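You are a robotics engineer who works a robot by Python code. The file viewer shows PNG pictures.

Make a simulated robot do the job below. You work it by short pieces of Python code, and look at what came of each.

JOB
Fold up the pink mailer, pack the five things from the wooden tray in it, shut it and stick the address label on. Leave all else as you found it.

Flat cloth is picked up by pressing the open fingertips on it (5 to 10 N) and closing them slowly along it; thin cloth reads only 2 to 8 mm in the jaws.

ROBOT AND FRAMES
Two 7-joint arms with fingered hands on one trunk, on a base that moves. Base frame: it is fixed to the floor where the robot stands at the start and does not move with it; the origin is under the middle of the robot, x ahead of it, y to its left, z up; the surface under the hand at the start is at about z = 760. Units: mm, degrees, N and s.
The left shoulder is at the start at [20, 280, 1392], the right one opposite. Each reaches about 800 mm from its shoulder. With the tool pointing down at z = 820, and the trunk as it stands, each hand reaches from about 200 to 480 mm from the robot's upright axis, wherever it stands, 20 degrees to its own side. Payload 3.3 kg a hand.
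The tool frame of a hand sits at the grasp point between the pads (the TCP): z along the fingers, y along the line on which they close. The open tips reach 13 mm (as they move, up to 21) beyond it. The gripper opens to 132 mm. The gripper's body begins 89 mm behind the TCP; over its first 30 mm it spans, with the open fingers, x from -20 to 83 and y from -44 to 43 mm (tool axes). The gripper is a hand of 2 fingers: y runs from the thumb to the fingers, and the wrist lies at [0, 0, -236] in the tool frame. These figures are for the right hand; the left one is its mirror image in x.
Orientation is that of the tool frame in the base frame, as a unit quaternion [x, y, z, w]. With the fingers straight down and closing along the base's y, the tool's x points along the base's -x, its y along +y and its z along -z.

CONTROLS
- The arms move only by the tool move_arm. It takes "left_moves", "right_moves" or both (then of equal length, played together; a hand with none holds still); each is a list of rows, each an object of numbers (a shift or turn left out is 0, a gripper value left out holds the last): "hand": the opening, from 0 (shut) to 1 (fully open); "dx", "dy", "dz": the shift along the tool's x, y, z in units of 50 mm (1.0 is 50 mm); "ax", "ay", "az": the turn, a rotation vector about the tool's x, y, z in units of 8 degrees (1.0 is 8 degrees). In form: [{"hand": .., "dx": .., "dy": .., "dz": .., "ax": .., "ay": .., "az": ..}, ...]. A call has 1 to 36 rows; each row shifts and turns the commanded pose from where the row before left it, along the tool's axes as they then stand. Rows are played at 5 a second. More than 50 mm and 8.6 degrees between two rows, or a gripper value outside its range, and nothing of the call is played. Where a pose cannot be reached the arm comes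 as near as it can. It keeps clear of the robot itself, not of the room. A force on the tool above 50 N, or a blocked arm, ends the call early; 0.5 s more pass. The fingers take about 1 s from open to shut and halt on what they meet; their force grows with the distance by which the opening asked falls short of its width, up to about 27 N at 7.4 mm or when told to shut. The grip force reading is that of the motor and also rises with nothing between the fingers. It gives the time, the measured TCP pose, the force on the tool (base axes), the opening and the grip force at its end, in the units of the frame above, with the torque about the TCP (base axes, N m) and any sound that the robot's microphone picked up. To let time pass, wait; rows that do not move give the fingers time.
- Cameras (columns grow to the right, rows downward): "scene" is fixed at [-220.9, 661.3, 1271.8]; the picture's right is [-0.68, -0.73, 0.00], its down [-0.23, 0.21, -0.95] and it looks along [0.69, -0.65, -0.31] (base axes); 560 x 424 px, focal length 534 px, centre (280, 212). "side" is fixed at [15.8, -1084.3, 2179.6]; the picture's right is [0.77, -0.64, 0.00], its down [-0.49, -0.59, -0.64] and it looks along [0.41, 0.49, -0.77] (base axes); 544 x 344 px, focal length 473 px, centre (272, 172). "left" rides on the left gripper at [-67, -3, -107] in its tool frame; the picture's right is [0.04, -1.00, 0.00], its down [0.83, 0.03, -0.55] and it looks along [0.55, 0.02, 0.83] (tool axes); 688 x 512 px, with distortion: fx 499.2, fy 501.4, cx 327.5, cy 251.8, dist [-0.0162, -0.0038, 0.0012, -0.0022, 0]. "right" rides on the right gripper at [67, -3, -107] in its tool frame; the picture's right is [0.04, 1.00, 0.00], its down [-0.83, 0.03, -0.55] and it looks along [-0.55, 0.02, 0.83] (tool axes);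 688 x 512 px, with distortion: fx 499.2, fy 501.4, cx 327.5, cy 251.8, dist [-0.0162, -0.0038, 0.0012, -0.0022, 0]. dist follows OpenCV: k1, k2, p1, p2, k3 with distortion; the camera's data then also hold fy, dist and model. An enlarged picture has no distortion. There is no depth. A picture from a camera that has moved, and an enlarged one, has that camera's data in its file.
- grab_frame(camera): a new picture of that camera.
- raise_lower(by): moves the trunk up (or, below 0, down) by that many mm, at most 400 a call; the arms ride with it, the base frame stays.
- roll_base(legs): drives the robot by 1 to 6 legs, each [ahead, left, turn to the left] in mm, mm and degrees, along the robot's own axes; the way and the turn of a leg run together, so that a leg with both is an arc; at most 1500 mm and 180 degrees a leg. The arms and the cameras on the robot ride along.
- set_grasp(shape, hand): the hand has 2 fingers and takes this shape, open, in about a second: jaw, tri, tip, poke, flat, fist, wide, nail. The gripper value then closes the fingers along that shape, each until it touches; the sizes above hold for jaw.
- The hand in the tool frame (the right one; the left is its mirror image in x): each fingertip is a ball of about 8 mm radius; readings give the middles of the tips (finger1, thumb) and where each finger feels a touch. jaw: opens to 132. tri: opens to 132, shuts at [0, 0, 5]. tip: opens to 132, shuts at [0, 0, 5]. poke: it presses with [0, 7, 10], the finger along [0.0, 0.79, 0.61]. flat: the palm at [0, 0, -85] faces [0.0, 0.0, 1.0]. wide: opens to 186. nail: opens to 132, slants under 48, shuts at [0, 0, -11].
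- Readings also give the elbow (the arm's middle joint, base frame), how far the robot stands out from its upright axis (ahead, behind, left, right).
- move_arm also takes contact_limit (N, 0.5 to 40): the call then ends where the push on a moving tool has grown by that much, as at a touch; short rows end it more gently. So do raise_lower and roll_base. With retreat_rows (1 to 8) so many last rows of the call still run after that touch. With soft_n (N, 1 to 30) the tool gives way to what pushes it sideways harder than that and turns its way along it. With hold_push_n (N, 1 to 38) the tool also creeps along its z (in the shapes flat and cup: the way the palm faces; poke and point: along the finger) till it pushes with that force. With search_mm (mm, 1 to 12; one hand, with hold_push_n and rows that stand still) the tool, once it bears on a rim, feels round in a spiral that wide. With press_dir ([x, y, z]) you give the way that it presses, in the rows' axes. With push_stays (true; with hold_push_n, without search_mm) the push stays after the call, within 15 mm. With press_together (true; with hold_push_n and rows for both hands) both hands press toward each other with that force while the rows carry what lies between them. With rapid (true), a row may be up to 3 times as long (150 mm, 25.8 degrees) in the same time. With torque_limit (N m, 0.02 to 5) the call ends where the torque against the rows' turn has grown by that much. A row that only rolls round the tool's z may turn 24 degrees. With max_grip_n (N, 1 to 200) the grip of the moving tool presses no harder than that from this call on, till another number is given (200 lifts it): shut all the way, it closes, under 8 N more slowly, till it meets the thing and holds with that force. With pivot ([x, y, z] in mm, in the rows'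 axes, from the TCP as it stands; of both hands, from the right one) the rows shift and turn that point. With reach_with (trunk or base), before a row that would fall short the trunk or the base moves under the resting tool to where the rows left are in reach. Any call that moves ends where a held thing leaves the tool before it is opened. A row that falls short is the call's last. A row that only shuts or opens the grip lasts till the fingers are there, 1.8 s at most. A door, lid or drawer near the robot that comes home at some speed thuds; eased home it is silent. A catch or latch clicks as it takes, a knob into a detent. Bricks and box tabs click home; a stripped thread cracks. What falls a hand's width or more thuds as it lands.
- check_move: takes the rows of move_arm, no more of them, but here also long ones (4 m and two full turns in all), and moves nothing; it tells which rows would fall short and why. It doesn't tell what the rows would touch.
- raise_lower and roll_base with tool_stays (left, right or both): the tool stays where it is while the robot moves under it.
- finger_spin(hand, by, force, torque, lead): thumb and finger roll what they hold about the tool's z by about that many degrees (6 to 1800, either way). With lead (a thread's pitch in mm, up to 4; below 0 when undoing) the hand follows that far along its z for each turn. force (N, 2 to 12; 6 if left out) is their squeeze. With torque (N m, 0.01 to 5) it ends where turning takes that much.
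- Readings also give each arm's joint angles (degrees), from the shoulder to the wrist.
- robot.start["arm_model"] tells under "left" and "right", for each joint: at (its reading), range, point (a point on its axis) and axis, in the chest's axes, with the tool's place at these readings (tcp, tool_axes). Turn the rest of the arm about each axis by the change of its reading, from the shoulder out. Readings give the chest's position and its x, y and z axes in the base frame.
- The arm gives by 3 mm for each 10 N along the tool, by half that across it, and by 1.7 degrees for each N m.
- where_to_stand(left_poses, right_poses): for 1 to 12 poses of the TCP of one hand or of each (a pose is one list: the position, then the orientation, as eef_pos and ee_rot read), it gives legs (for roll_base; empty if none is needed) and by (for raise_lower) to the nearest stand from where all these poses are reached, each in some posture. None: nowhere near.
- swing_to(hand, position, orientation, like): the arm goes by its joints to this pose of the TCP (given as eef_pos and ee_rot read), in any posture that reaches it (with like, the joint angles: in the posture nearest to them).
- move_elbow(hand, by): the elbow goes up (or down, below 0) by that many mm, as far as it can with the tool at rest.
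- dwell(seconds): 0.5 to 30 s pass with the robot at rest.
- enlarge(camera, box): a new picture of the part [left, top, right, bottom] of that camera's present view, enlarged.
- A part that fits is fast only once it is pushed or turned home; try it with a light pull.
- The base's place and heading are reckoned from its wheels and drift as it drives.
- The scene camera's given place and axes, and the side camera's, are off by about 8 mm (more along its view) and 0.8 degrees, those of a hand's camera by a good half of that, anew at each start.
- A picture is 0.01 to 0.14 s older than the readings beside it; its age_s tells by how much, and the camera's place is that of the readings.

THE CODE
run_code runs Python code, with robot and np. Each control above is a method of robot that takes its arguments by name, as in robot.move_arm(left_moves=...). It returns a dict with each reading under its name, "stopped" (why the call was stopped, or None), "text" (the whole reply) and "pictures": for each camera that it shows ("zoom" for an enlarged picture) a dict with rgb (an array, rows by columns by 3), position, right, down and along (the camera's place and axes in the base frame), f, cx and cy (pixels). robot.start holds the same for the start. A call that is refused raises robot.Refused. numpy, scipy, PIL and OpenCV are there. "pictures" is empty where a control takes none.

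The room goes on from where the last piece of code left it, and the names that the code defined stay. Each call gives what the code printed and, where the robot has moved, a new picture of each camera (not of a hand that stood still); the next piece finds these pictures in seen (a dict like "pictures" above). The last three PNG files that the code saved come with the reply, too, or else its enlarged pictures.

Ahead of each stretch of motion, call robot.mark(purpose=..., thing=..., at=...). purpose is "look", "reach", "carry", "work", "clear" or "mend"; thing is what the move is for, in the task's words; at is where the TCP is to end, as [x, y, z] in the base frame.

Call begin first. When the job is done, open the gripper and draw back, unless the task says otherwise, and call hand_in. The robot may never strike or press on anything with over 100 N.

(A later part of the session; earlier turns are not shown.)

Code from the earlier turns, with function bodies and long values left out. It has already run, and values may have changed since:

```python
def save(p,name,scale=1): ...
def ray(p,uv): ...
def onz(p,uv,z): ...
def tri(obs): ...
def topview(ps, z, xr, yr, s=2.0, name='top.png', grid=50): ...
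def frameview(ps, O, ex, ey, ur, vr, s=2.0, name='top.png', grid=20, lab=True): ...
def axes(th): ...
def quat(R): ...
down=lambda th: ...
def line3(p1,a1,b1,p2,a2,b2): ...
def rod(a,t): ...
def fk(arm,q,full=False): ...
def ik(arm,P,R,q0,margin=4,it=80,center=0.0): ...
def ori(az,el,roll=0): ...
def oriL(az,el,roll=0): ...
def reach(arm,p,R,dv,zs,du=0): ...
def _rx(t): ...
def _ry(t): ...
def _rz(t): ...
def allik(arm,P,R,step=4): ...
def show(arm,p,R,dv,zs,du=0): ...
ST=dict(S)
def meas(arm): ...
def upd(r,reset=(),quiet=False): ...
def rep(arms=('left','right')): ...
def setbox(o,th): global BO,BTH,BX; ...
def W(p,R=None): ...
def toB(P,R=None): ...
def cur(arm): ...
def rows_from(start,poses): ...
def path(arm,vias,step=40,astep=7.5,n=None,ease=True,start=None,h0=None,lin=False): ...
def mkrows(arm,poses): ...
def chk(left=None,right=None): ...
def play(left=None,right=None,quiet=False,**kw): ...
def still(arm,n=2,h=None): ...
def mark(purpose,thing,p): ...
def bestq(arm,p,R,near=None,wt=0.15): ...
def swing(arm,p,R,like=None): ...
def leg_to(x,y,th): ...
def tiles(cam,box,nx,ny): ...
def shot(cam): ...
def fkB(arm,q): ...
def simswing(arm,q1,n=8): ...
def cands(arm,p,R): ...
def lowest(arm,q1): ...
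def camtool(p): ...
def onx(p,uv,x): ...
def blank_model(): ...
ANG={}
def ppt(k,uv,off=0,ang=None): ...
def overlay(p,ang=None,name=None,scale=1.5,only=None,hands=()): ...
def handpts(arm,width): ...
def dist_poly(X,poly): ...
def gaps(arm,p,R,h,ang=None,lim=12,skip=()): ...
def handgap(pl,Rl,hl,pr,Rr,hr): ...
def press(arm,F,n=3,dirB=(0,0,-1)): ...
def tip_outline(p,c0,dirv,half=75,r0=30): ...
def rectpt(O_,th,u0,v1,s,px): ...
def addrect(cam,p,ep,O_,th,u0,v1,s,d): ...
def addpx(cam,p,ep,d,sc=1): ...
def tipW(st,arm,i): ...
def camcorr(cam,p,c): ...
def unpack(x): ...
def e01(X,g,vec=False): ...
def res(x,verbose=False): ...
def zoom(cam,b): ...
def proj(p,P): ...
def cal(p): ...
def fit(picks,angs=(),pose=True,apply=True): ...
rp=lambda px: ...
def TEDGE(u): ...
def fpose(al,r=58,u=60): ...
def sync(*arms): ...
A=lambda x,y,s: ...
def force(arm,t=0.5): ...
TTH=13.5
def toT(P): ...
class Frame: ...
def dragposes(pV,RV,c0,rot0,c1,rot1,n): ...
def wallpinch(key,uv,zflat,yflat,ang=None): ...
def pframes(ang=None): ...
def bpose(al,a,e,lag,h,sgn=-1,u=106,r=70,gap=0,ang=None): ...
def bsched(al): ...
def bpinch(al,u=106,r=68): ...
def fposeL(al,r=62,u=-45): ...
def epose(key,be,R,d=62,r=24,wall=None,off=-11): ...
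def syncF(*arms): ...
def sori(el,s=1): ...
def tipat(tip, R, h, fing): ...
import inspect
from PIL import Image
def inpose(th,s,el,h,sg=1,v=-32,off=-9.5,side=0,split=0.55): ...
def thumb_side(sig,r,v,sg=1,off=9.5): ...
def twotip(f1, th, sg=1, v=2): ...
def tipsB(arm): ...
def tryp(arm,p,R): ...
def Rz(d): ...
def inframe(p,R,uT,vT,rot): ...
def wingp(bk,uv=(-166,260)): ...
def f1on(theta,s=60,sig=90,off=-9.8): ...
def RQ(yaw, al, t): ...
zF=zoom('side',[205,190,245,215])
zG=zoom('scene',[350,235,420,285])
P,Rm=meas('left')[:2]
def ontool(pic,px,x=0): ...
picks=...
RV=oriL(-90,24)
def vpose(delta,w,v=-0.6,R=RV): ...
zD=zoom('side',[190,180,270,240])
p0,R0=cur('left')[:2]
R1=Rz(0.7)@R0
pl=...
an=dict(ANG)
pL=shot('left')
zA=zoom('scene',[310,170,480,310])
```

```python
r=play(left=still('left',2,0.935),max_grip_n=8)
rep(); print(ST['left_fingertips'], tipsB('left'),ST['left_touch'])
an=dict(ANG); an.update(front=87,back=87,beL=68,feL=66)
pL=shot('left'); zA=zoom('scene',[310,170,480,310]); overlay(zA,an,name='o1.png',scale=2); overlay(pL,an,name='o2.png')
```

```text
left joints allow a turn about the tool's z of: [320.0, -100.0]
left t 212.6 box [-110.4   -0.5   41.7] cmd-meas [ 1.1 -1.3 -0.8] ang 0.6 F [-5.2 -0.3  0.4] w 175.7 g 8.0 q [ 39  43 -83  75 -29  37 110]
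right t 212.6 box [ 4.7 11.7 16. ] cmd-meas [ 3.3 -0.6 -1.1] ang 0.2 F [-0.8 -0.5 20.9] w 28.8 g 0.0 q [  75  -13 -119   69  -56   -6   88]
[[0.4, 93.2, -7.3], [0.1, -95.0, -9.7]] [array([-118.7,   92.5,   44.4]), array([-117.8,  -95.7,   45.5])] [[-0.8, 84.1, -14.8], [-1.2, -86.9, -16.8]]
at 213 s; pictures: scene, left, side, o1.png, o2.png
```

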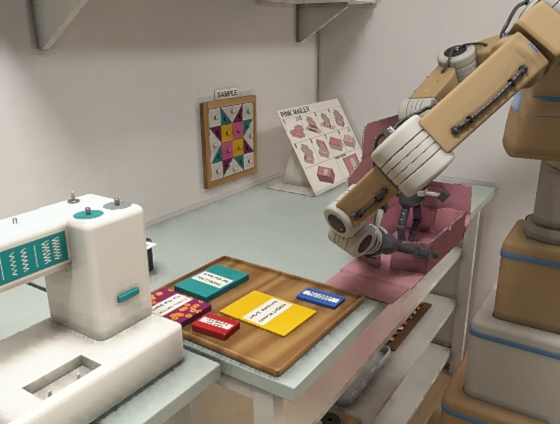

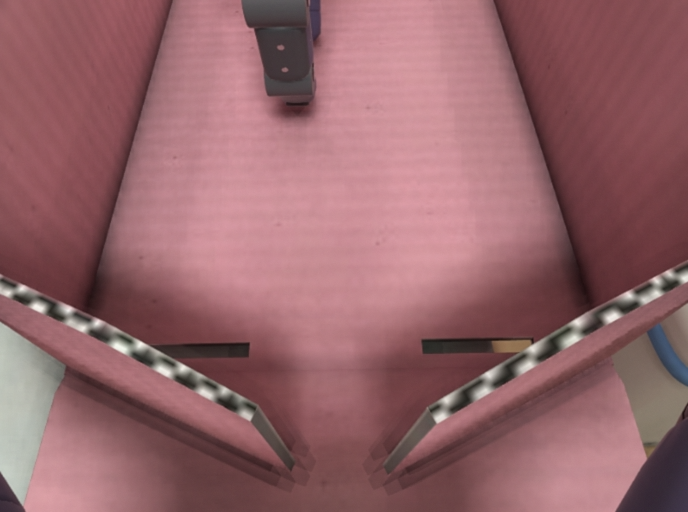

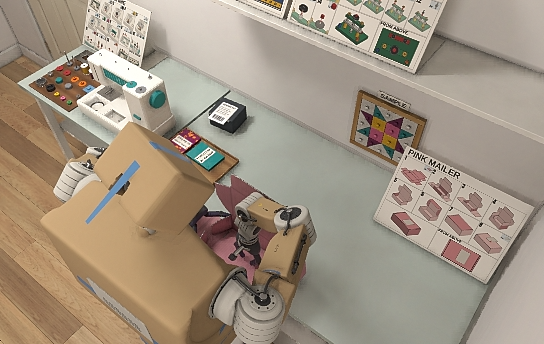

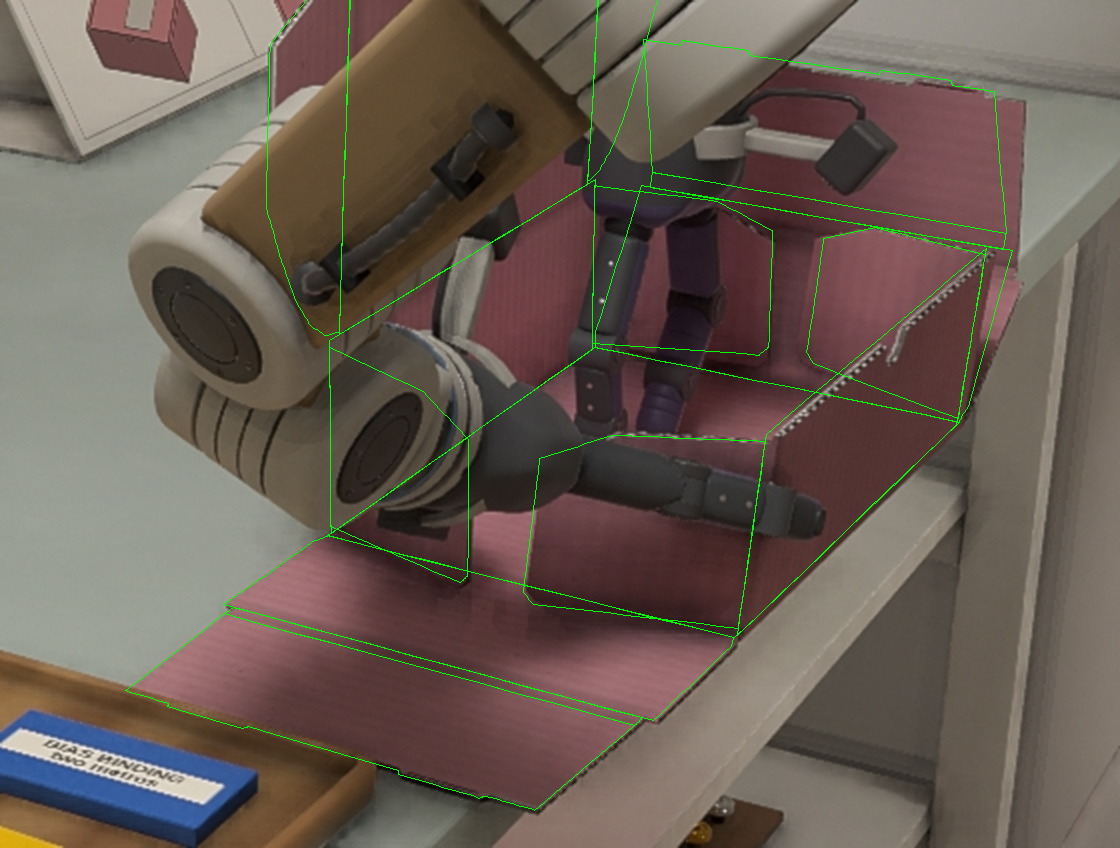

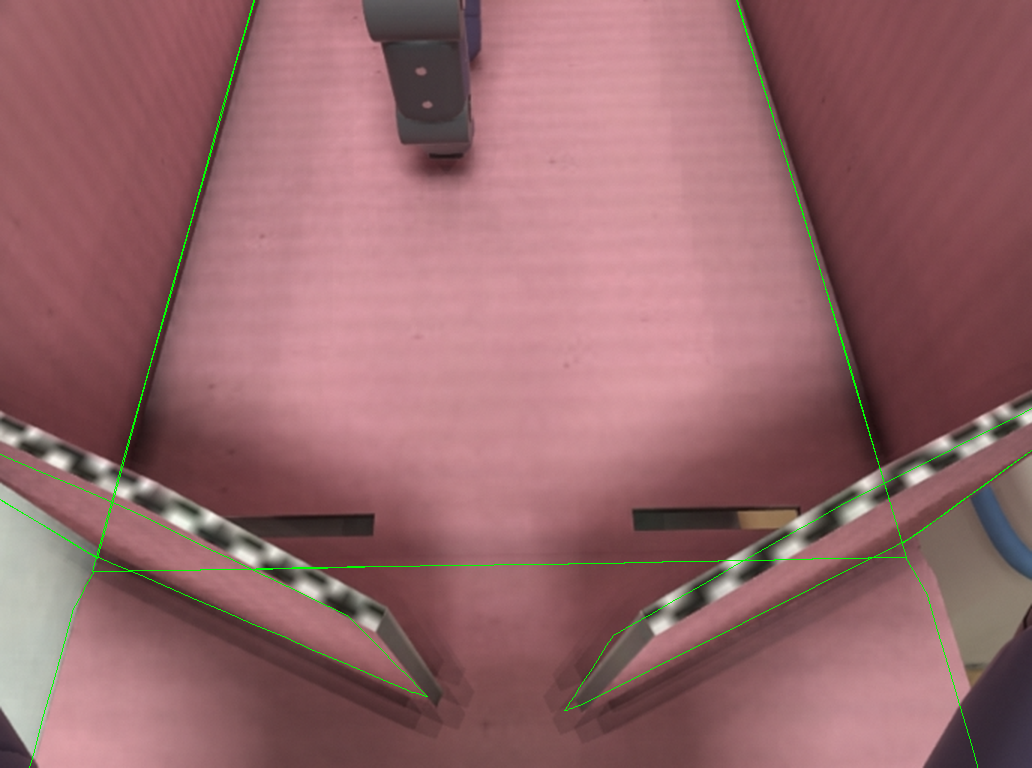

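```python
ANG.update(front=86,back=87.5,beL=67,feL=65)
ANG.update(sideR=48,stripR=25,inR=31)
overlay(zA,name='o1.png',scale=2)
syncF('right')
R22=sori(24)
stand=tipat(np.array([208,0,116.]),R22,0.4,1)
pr=path('right',[(np.array([12,10,70.]),sori(83),0.2),(np.array([70,6,160.]),sori(68),0.2),(np.array([170,2,192.]),sori(50),0.25),(np.array([232,0,150.]),sori(34),0.36),(stand,R22,0.4)],step=44)
for p,R,h in pr: print(np.round(p),round(float(h),2),gaps('right',p,R,h))
chk(right=pr)
```

```text
[ 6. 11. 34.] 0.2 {}
[12. 10. 72.] 0.2 {}
[ 27.   9. 109.] 0.2 {}
[ 51.   7. 143.] 0.2 {}
[ 79.   6. 165.] 0.21 {}
[117.   4. 181.] 0.22 {}
[156.   2. 191.] 0.24 {}
[190.   1. 188.] 0.28 {}
[221.   0. 170.] 0.32 {}
[232.  -0. 145.] 0.36 {}
[230.  -0. 107.] 0.39 {}
[227.  -0.  86.] 0.4 {}
right_moves 12 every row is in reach
right fingertips at the last pose, as now bent (base frame): [[485.0, -620.0, 863.0], [488.0, -637.0, 825.0]]
at 213 s; pictures: scene, side, o1.png
```

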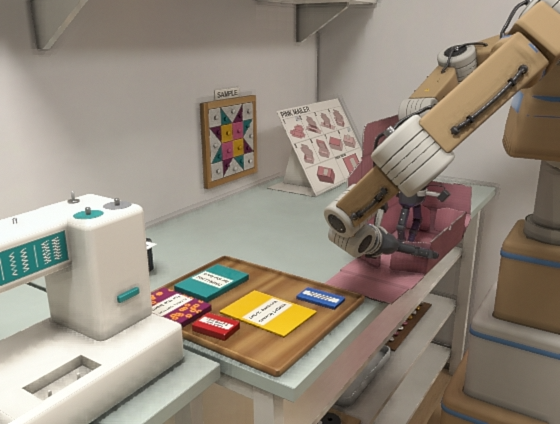

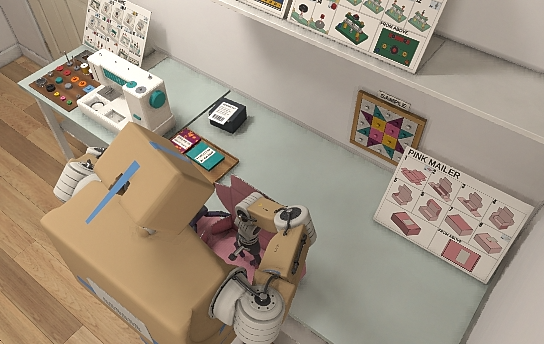

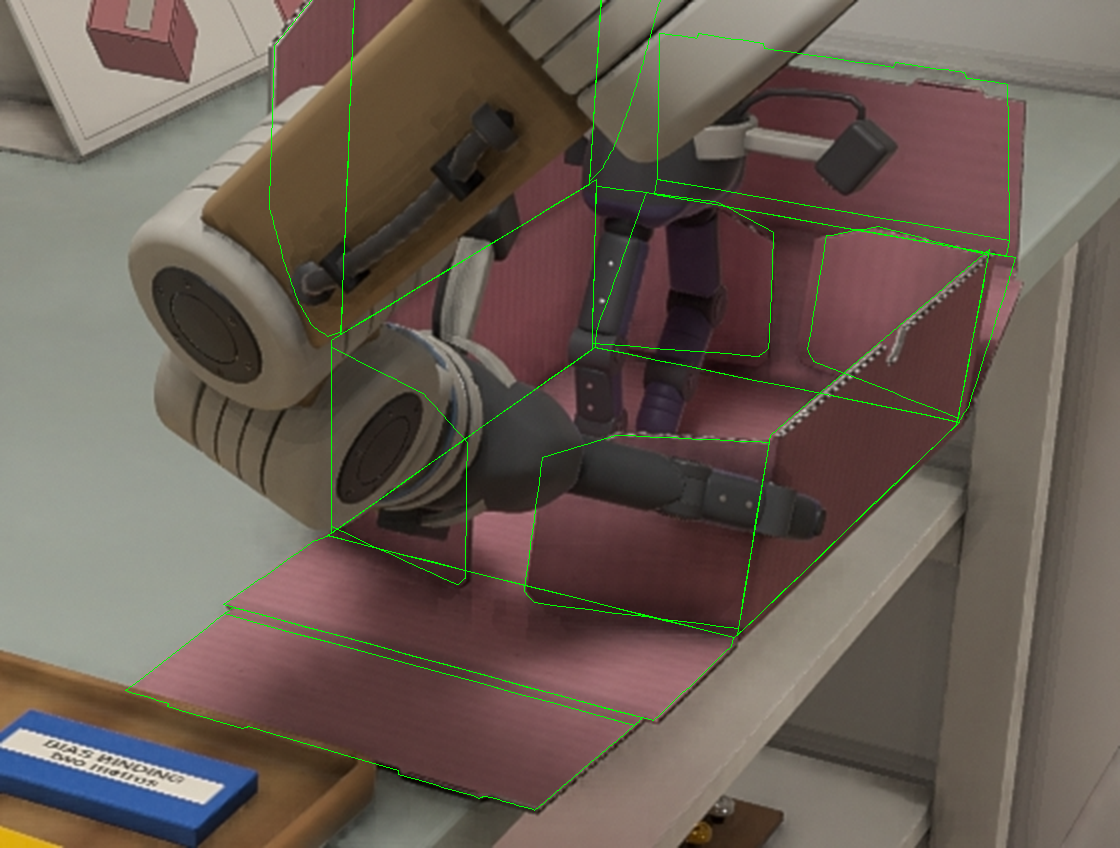

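```python
ANG.update(sideR=38,stripR=27,inR=33)
stand=tipat(np.array([222,0,108.]),R22,0.4,1)
pr=path('right',[(np.array([12,10,70.]),sori(83),0.2),(np.array([75,6,155.]),sori(68),0.2),(np.array([180,2,185.]),sori(50),0.25),(np.array([243,0,145.]),sori(34),0.36),(stand,R22,0.4)],step=44)
print([gaps('right',p,R,h) for p,R,h in pr])
mark('reach','right side wall of the pink mailer',pr[-1][0])
r=play(right=pr)
rep(); print(tipsB('right'),tipsB('left'),ST['left_touch'])
pL=shot('left'); pR=shot('right'); zA=zoom('scene',[330,160,520,310]); overlay(zA,name='o1.png',scale=2); overlay(pR,name='o2.png'); overlay(pL,name='o3.png')
```

```text
[{}, {}, {}, {}, {}, {}, {}, {}, {}, {}, {}, {}]
right joints allow a turn about the tool's z of: [180.0, -230.0]
left t 216.5 box [-107.    -1.2   41.8] cmd-meas [-2.4 -0.7 -0.9] ang 0.6 F [-0.6  0.3  0.1] w 173.2 g 0.5 q [ 39  43 -83  75 -29  37 110]
right t 216.5 box [243.3   0.6  73.6] cmd-meas [-2.6 -0.6  4.7] ang 0.5 F [-0.3 -0.1  1.2] w 51.6 g 0.0 q [  51   59 -109   84   -3   46   34]
[array([225.6,   0.1, 103.3]), array([253.3,   0.4,  39.6])] [array([-115.2,   91.9,   44.6]), array([-115.1,  -97.3,   45. ])] [[-0.4, 84.8, -12.9], [-1.3, -87.6, -14.3]]
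at 216 s; pictures: scene, right, left, side, o1.png, o2.png, o3.png
```

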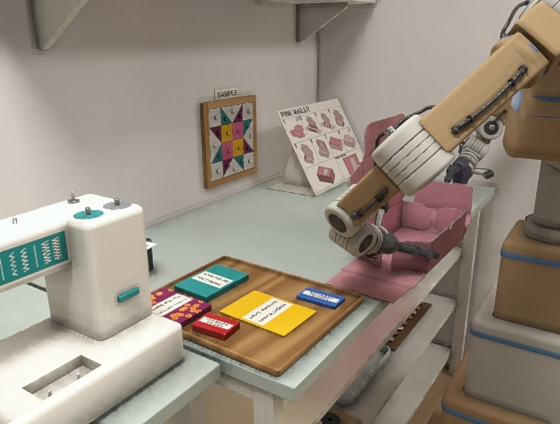

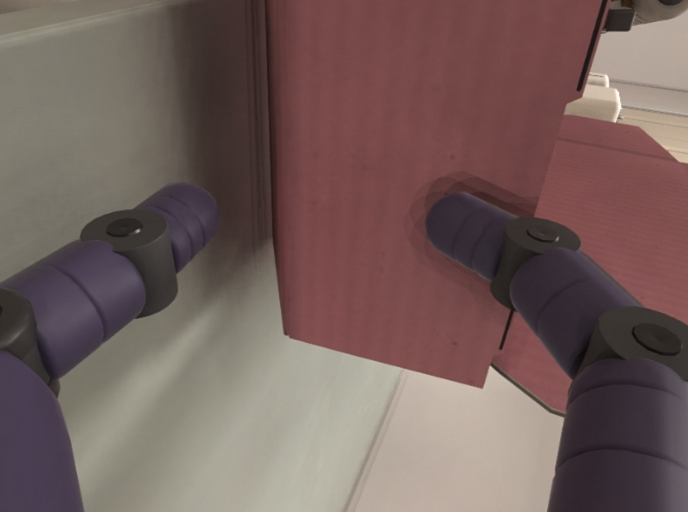

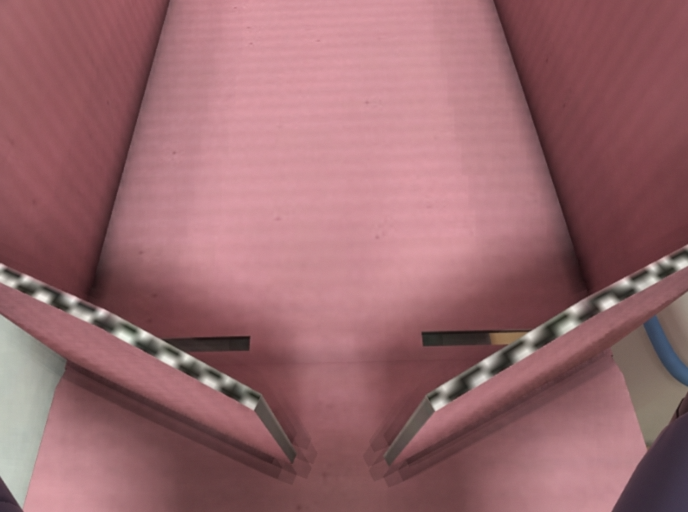

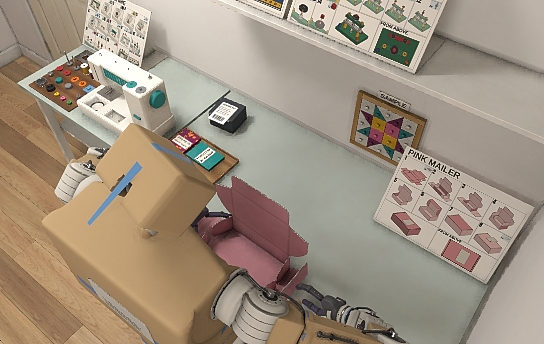

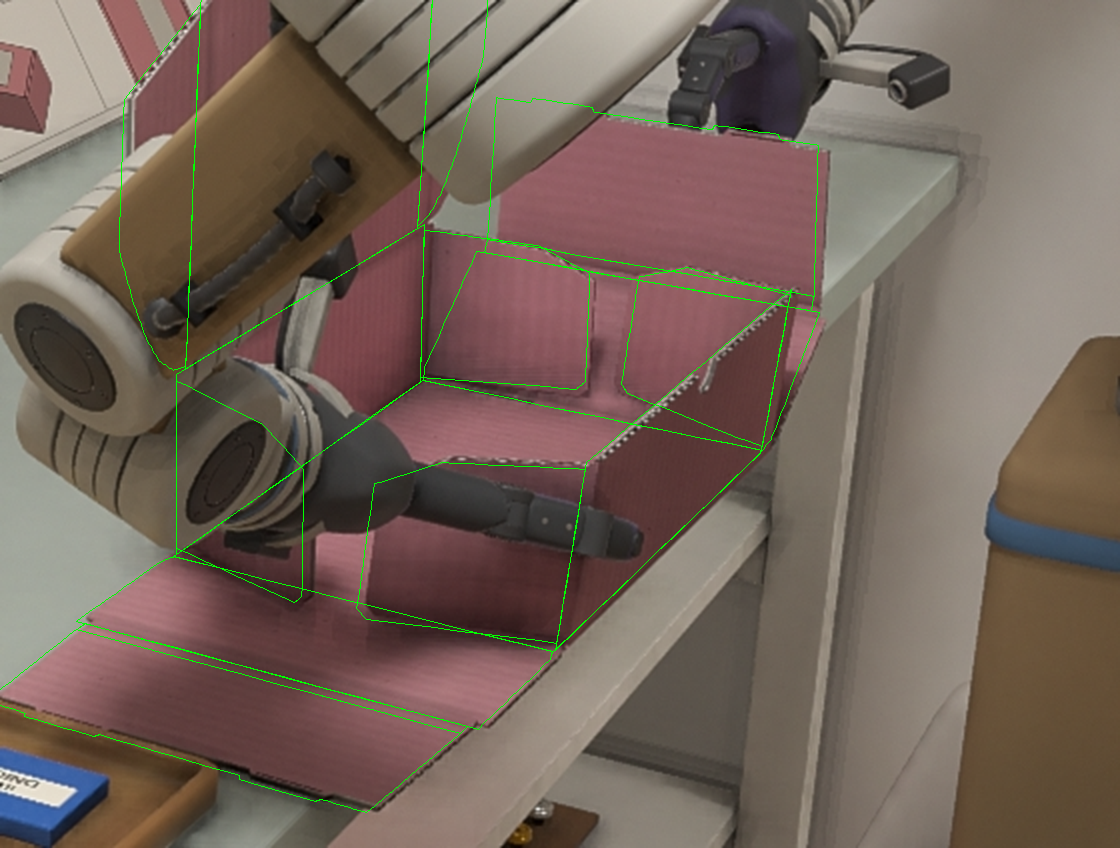

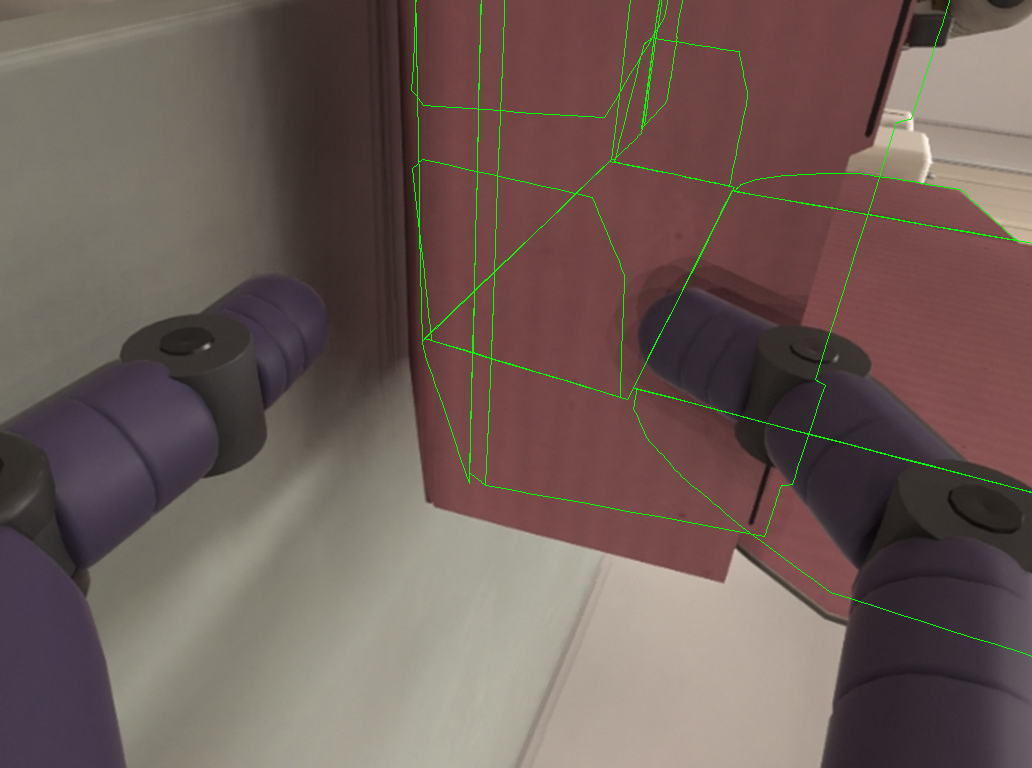

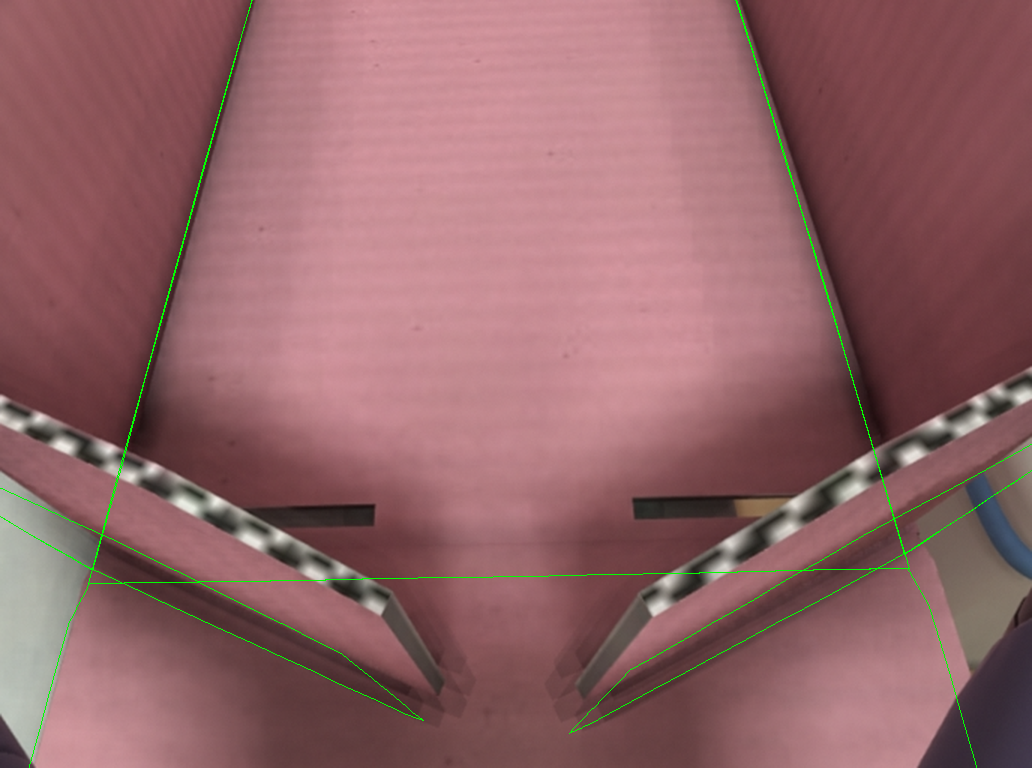

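```python
picks=[(pL,(250,343),'base',(-121.9,27.5)),(pL,(422,338),'base',(-121.9,-27.5)),(pL,(66,364),'base',(-127,81.3)),(pL,(613,354),'base',(-127,-81.3)),(pL,(258,392),'beL',(-202,141)),(pL,(428,395),'feL',(-202,-141)),
(pR,(483,387),'inR',(289.1,76),-1.8),(pR,(285,334),'sideR',(207.3,83),-1.8),(pR,(565,104),'inR',(289.1,-28),-1.8),(zA,A(828,150,2),'inR',(289.1,-76),-1),(zA,A(824,297,2),'inR',(214.2,-79),-1),(zA,A(596,463,2),'front',(-125.7,-159),-1),(zA,A(794,293,2),'front',(125.7,-159.8),-1),(zA,A(427,380,2),'base',(126,81))]
fit(picks,angs=('back','front','beL','feL','sideR','inR'),pose=True,apply=True)
print(toT(BO),BTH-TTH); sync('right'); rep()
rl=[]
for f1,el,h in [((200,108),24,.40),((178,112),27,.40),((156,113),31,.40),((134,112),35,.40),((114,108),40,.40)]:
    R=sori(el); p=tipat(np.array([f1[0],0,f1[1]]),R,h,1); rl.append((p,R,h))
    print(np.round(p),np.round(p+R@np.array([0,-8.3-66*h,5])))
for sig,th_,s_,r_ in [(78,85,46,58),(85,85,46,58),(90,87,46,57),(90,99,46,54),(90,112,45,51),(90,125,44,47),(90,138,43,44),(90,150,42,41),(90,161,41,39),(90,170,41,38)]:
    f1,an=f1on(th_,s_,sig); t=thumb_side(sig,r_,0,off=8.5)
    p,R,h,el=twotip(f1,(t[0],t[2]),v=0); rl.append((p,R,h))
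    print(sig,th_,np.round(f1),np.round(t),np.round(p),round(el),round(h,2),gaps('right',p,R,h,an,skip=('sideR','beR','feR')))
chk(right=rl)
```

```text
shift [ 6.  -1.1  0.5] {'back': 88.4, 'front': 86.7, 'beL': 67.4, 'feL': 65.5, 'sideR': 32.0, 'inR': 33.8} res [1.3 1.1 1.4 1.8 0.  1.2 0.9 0.4 1.7 0.5 3.4 1.5 3.6 1.3]
[-22.49104034  45.56539146   0.        ] -1.1074262255417562
left t 216.5 box [-113.     1.    41.8] cmd-meas [-2.4 -0.7 -0.9] ang 0.6 F [-0.6  0.3  0.1] w 173.2 g 0.5 q [ 39  43 -83  75 -29  37 110]
right t 216.5 box [237.3  -0.5  73.6] cmd-meas [0. 0. 0.] ang 0.0 F [-0.3 -0.1  1.2] w 51.6 g 0.0 q [  51   59 -109   84   -3   46   34]
[219.  -0.  78.] [228.  -0.  45.]
[198.  -0.  83.] [210.  -0.  50.]
[178.  -0.  86.] [192.  -0.  54.]
[158.  -0.  86.] [174.  -0.  55.]
[140.  -0.  85.] [159.  -0.  55.]
78 85 [101. 105.] [149.   0.  55.] [128.   0.  83.] 44 0.4 {'stripR': (11.9, 't2.4'), 'inR': (0.6, 'f2.5')}
85 85 [ 88. 101.] [142.   0.  57.] [118.   0.  83.] 51 0.4 {'stripR': (11.9, 't2.4'), 'inR': (0.6, 'f2.5')}
90 87 [79. 95.] [137.   0.  57.] [111.   0.  80.] 57 0.4 {'inR': (0.6, 'f2.5')}
90 99 [77. 85.] [137.   0.  54.] [109.   0.  74.] 63 0.39 {'inR': (0.6, 'f2.5')}
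90 112 [78. 74.] [137.   0.  51.] [109.   0.  67.] 68 0.36 {'inR': (0.6, 'f2.5')}
90 125 [81. 64.] [137.   0.  47.] [111.   0.  60.] 73 0.32 {'inR': (0.7, 'f2.5')}
90 138 [86. 56.] [137.   0.  44.] [113.   0.  55.] 77 0.27 {'inR': (0.7, 'f2.5')}
90 150 [93. 49.] [137.   0.  41.] [116.   0.  50.] 80 0.22 {'inR': (0.7, 'f2.5')}
90 161 [99. 44.] [137.   0.  39.] [119.   0.  47.] 82 0.16 {'inR': (0.7, 'f2.5')}
90 170 [105.  41.] [137.   0.  38.] [121.   0.  44.] 85 0.12 {'inR': (0.7, 'f2.5')}
right_moves 15 every row is in reach
right fingertips at the last pose, as now bent (base frame): [[459.0, -499.0, 806.0], [473.0, -566.0, 800.0]]
at 216 s; pictures: scene, side
```

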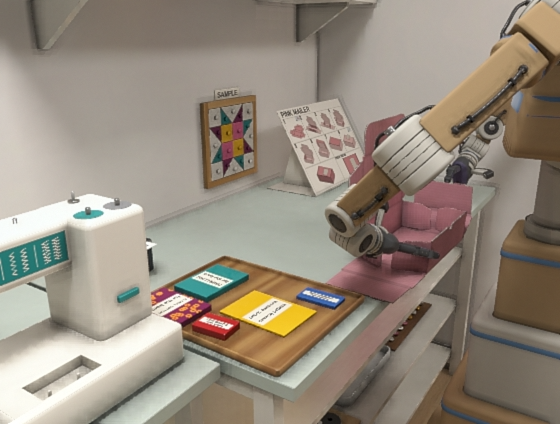

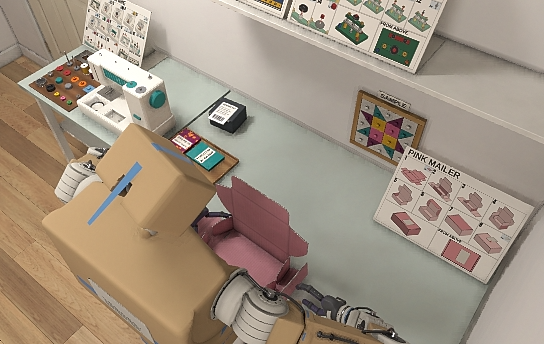

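```python
r1=[]
for f1,el,h in [((200,105),24,.44),((178,110),26,.46),((156,112),29.5,.47),((134,111),33.5,.47),((114,108),39,.45)]:
    R=sori(el); r1.append((tipat(np.array([f1[0],0,f1[1]]),R,h,1),R,h))
r1+=rl[5:8]
mark('work','raise the right side wall of the pink mailer',r1[-1][0])
r=play(right=r1,max_grip_n=10)
rep(); print(tipsB('right'),ST['right_touch'],tipsB('left'),ST['left_touch'])
ANG.update(sideR=90,stripR=40,inR=47,feR=90,beR=90)
pL=shot('left'); pR=shot('right'); zA=zoom('scene',[370,170,490,260]); overlay(zA,name='o1.png',scale=2); overlay(pR,name='o2.png'); overlay(pL,name='o3.png')
```

```text
right joints allow a turn about the tool's z of: [110.0, -240.0]
left t 218.7 box [-113.5    1.    41.6] cmd-meas [-1.9 -0.7 -0.7] ang 0.6 F [-0.9  0.6  0.5] w 171.6 g 0.5 q [ 39  43 -83  76 -29  37 110]
right t 218.7 box [110.1  -0.2  82. ] cmd-meas [ 0.5  0.2 -1.7] ang 0.2 F [ 0.9 -0.1 -0.5] w 51.5 g 5.6 q [  74   38 -111  112  -32  -11   62]
[array([80.1,  0.2, 95.9]), array([137.1,  -0.4,  59. ])] [[-1.4, 32.8, 13.7], [0.0, -28.9, 9.7]] [array([-120.8,   94.2,   44.4]), array([-122.5,  -95. ,   44.8])] [[-1.2, 84.1, -13.0], [-0.6, -87.3, -15.4]]
at 219 s; pictures: scene, right, side, o1.png, o2.png, o3.png
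```

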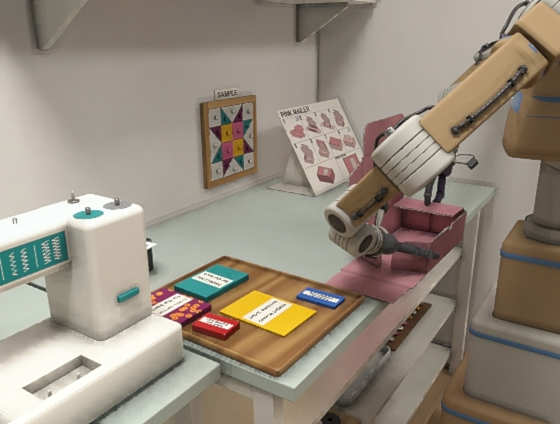

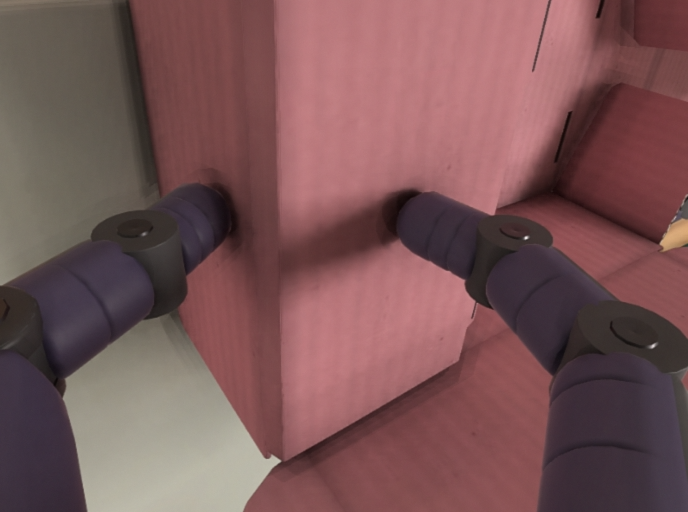

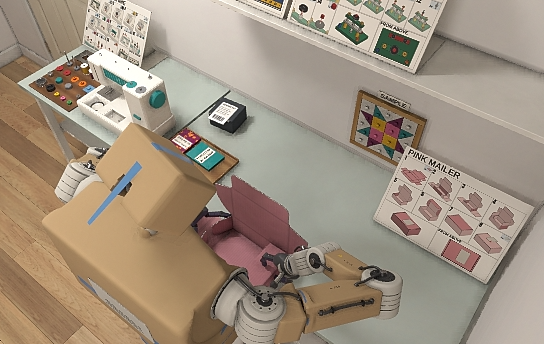

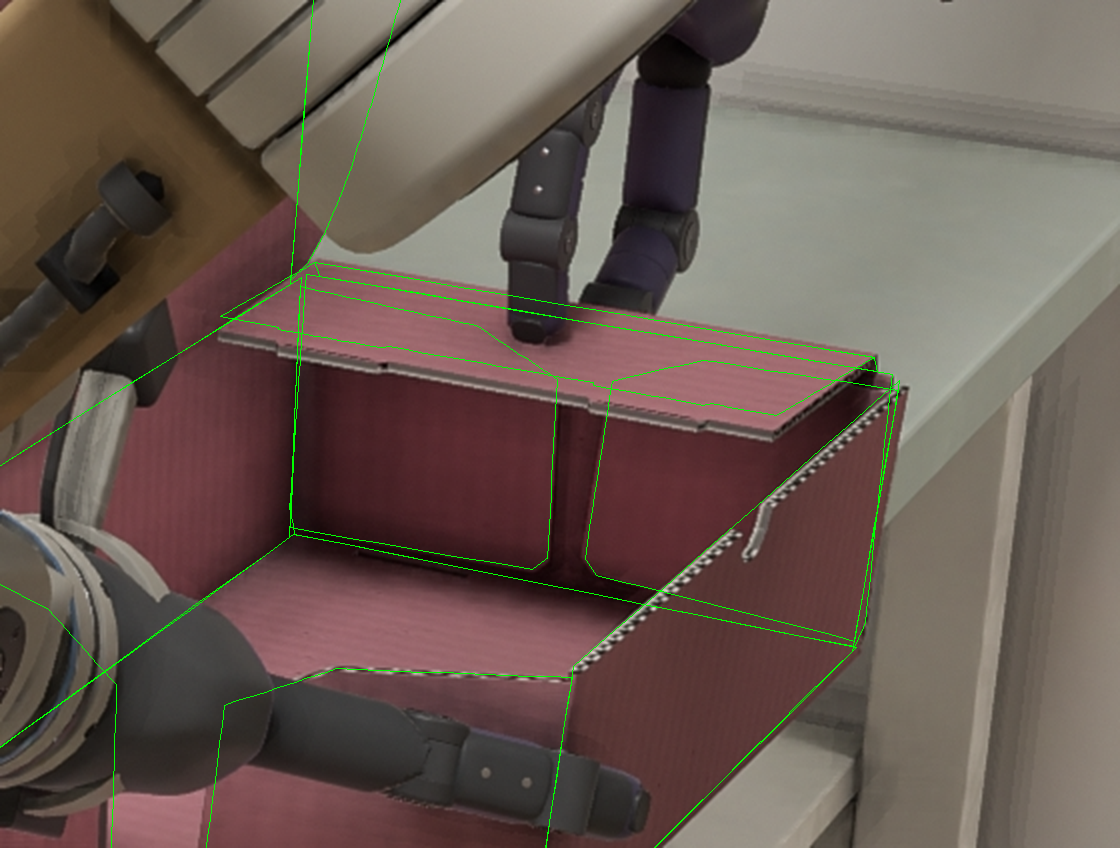

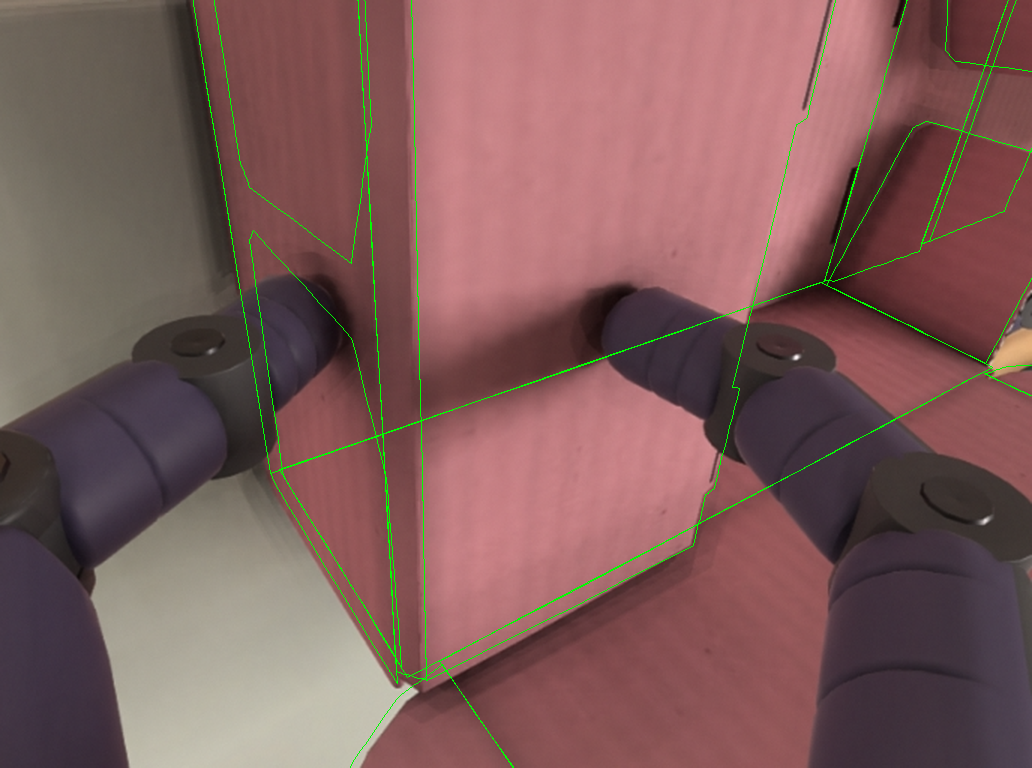

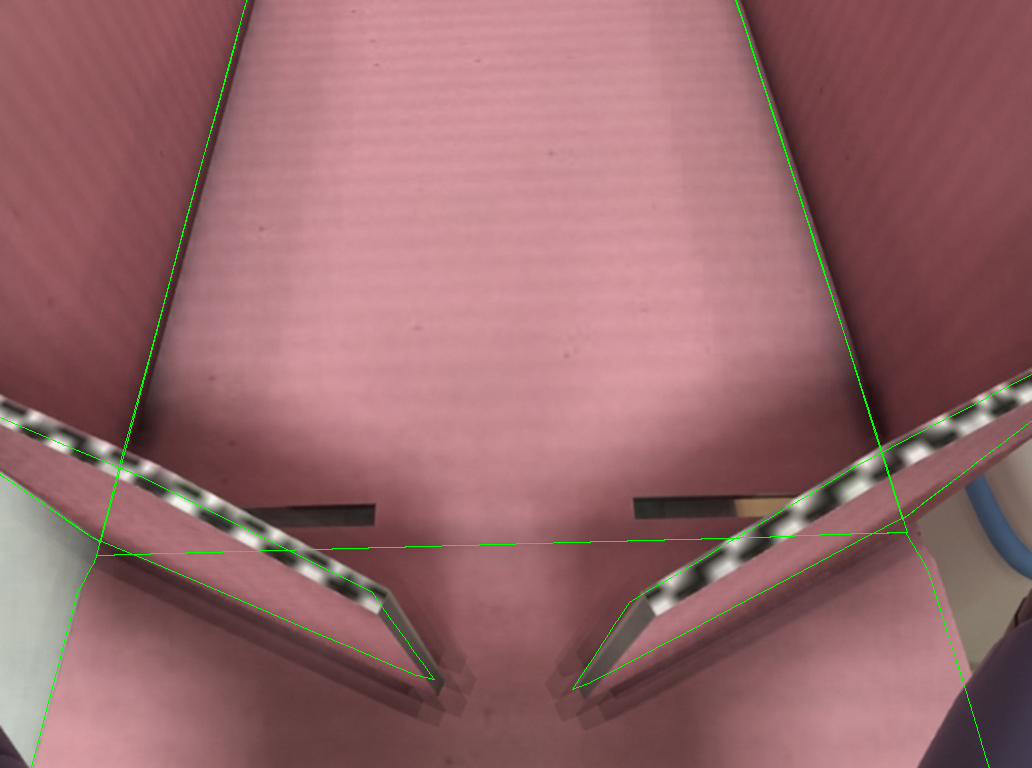

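```python
mark('work','roll the right inner wall of the pink mailer over',rl[-1][0])
r=play(right=rl[8:12])
rep(('right',)); print(tipsB('right'),ST['right_moment'])
if np.linalg.norm(ST['right_contact_force'])<14:
    r=play(right=rl[12:])
    print([l for l in r['text'].split('\n') if 'sound' in l or 'click' in l])
rep(); print(tipsB('right'),ST['right_touch'],ST['right_moment'])
ANG.update(sideR=90,stripR=80,inR=90)
pR=shot('right'); zA=zoom('scene',[370,170,490,260]); overlay(zA,name='o1.png',scale=2); overlay(pR,name='o2.png')
```

```text
right joints allow a turn about the tool's z of: [100.0, -270.0]
right t 220.5 box [110.7  -0.2  55.9] cmd-meas [ 2.1  0.2 -1.2] ang 0.1 F [-0.4  1.2  1.4] w 37.3 g 6.1 q [  78   19 -113  106  -54  -17   83]
[array([87.9, -0. , 56.9]), array([134.6,  -0.1,  46.4])] [-0.01, -0.03, 0.01]
right joints allow a turn about the tool's z of: [90.0, -270.0]
[]
left t 221.7 box [-114.8    0.5   40.5] cmd-meas [-0.5 -0.2  0.4] ang 0.7 F [-1.1 -0.3  0.8] w 171.6 g 1.3 q [ 39  43 -83  76 -29  37 110]
right t 221.7 box [119.7  -0.2  46.8] cmd-meas [ 1.7  0.2 -2.5] ang 0.3 F [-1.6  0.9  5.9] w 21.4 g 10.1 q [  79   12 -114  101  -61  -16   88]
[array([107.2,   0.1,  44.9]), array([134.7,   0. ,  43.6])] [[-0.2, 7.0, 3.3], [-0.2, -8.8, 3.1]] [0.0, 0.0, -0.02]
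at 222 s; pictures: scene, right, side, o1.png, o2.png
```

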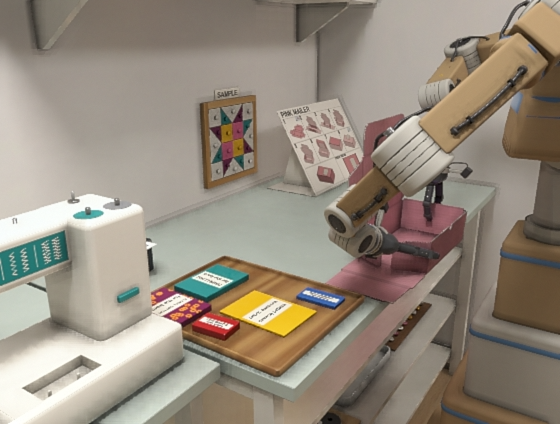

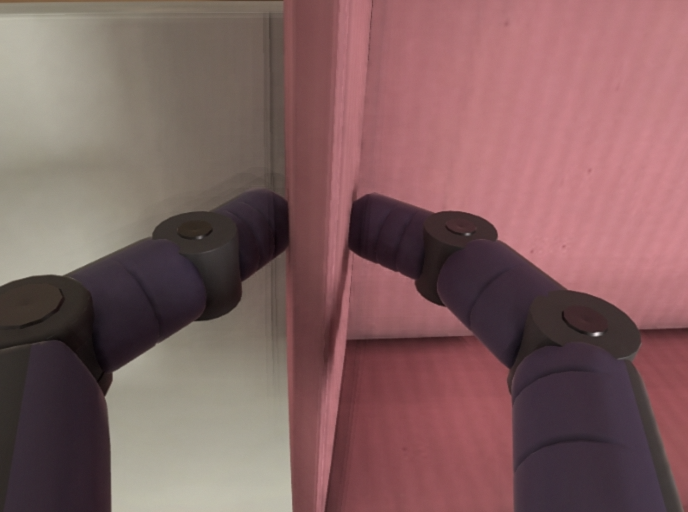

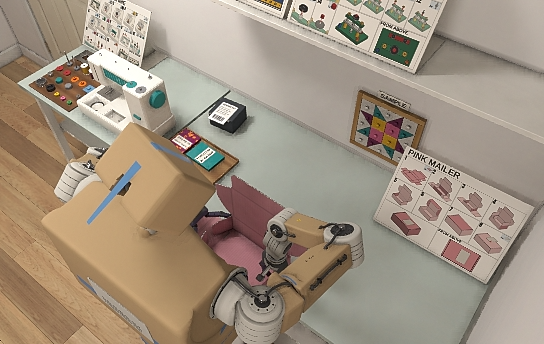

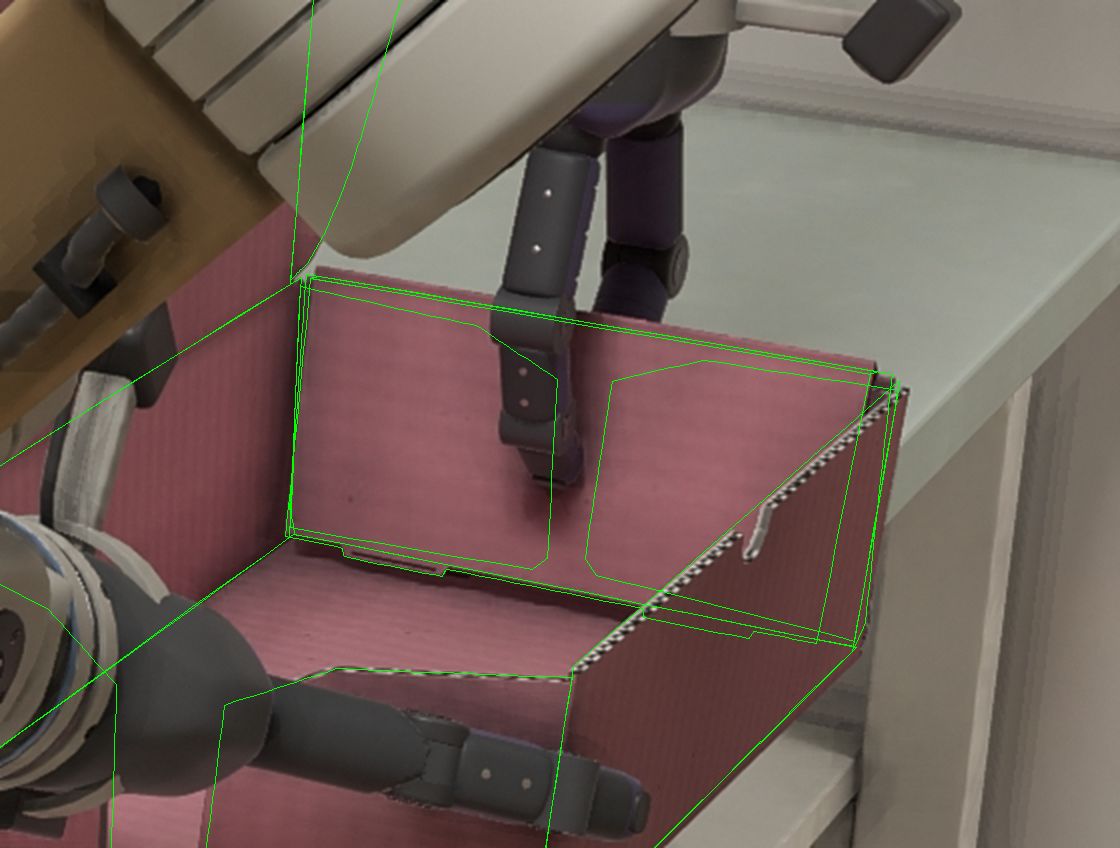

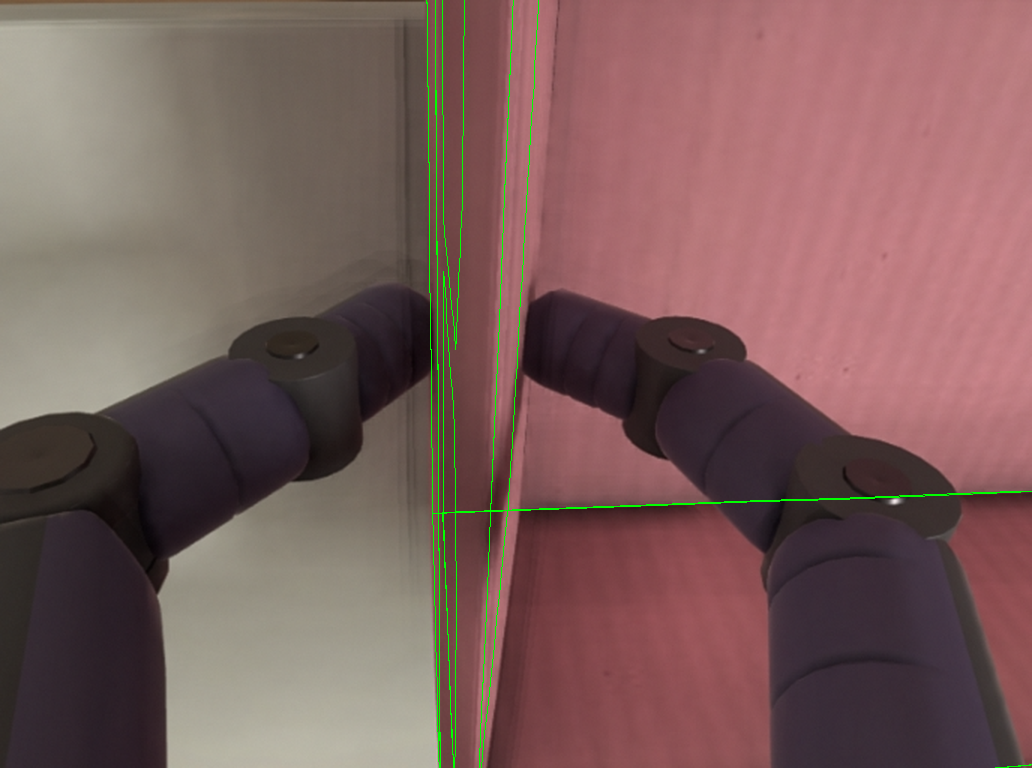

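```python
r2=[(np.array([123,0,44.5]),sori(88),0.06),(np.array([124.5,0,44.]),sori(90),0.0),(np.array([124.5,0,44.]),sori(90),0.0)]
mark('work','press the right tabs of the pink mailer into their slots',r2[-1][0])
r=play(right=r2,max_grip_n=25)
print(r['text'][-900:])
rep(); print(tipsB('right'),ST['right_touch'],ST['right_moment'])
ANG.update(sideR=90,stripR=90,inR=90)
pR=shot('right'); zA=zoom('scene',[390,190,480,255]); overlay(zA,name='o1.png',scale=2); Image.fromarray(np.clip(zA['rgb']*1.4,0,255).astype('uint8')).resize((1120,848),Image.BICUBIC).save('z1.png')
```

```text
right joints allow a turn about the tool's z of: [90.0, -280.0]
2, -95.1, -8.0]]
left_touch: [-, [-1.7, -86.3, -11.3]]
left_joint angles: [38.7, 43.3, -82.5, 75.6, -28.6, 36.5, 110.2]
left_elbow: [198.6, -19.4, 1091.3]
right_eef_pos: [466.7, -534.1, 809.0]
right_ee_rot: [-0.107, 0.994, 0.002, 0.0]
right_contact_force: [-0.6, 1.2, 2.3]
right_moment: [0.01, 0.0, -0.03]
right_width: 16.5
right_grasp_force: 25.1
right_shape: jaw
right_fingertips: [[0.8, 9.7, 3.2], [-0.1, -12.7, 2.6]]
right_touch: [[0.1, 6.0, 3.0], [0.0, -7.1, 3.5]]
right_joint angles: [79.4, 7.4, -114.3, 98.0, -65.4, -14.7, 91.9]
right_elbow: [519.9, -710.5, 1199.2]
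right joints allow a turn about the tool's z of: [90.0, -280.0]
trunk travel left (down, up): [-552.0, 209.0]
robot x, y, heading: [152.1, -506.1, 14.5]
stands out: [412.0, 284.0, 527.0, 349.0]
chest position: [155.3, -500.3, 1268.8]
chest axes: [[0.9687, 0.2478, -0.0136], [-0.2479, 0.9688, -0.0013], [0.0128, 0.0046, 0.9999]]
left t 222.9 box [-114.5    0.4   40.5] cmd-meas [-0.8 -0.1  0.4] ang 0.7 F [-0.2 -0.8  0.4] w 173.1 g 0.1 q [ 39  43 -82  76 -29  36 110]
right t 222.9 box [123.3  -0.6  46.4] cmd-meas [ 1.2  0.6 -2.4] ang 0.3 F [-1.3 -0.3  2.3] w 16.5 g 25.1 q [  79    7 -114   98  -65  -15   92]
[array([113.6,  -1.4,  43.2]), array([136. ,  -0.5,  43.7])] [[0.1, 6.0, 3.0], [0.0, -7.1, 3.5]] [0.01, 0.0, -0.03]
at 223 s; pictures: scene, right, side, o1.png, z1.png
```

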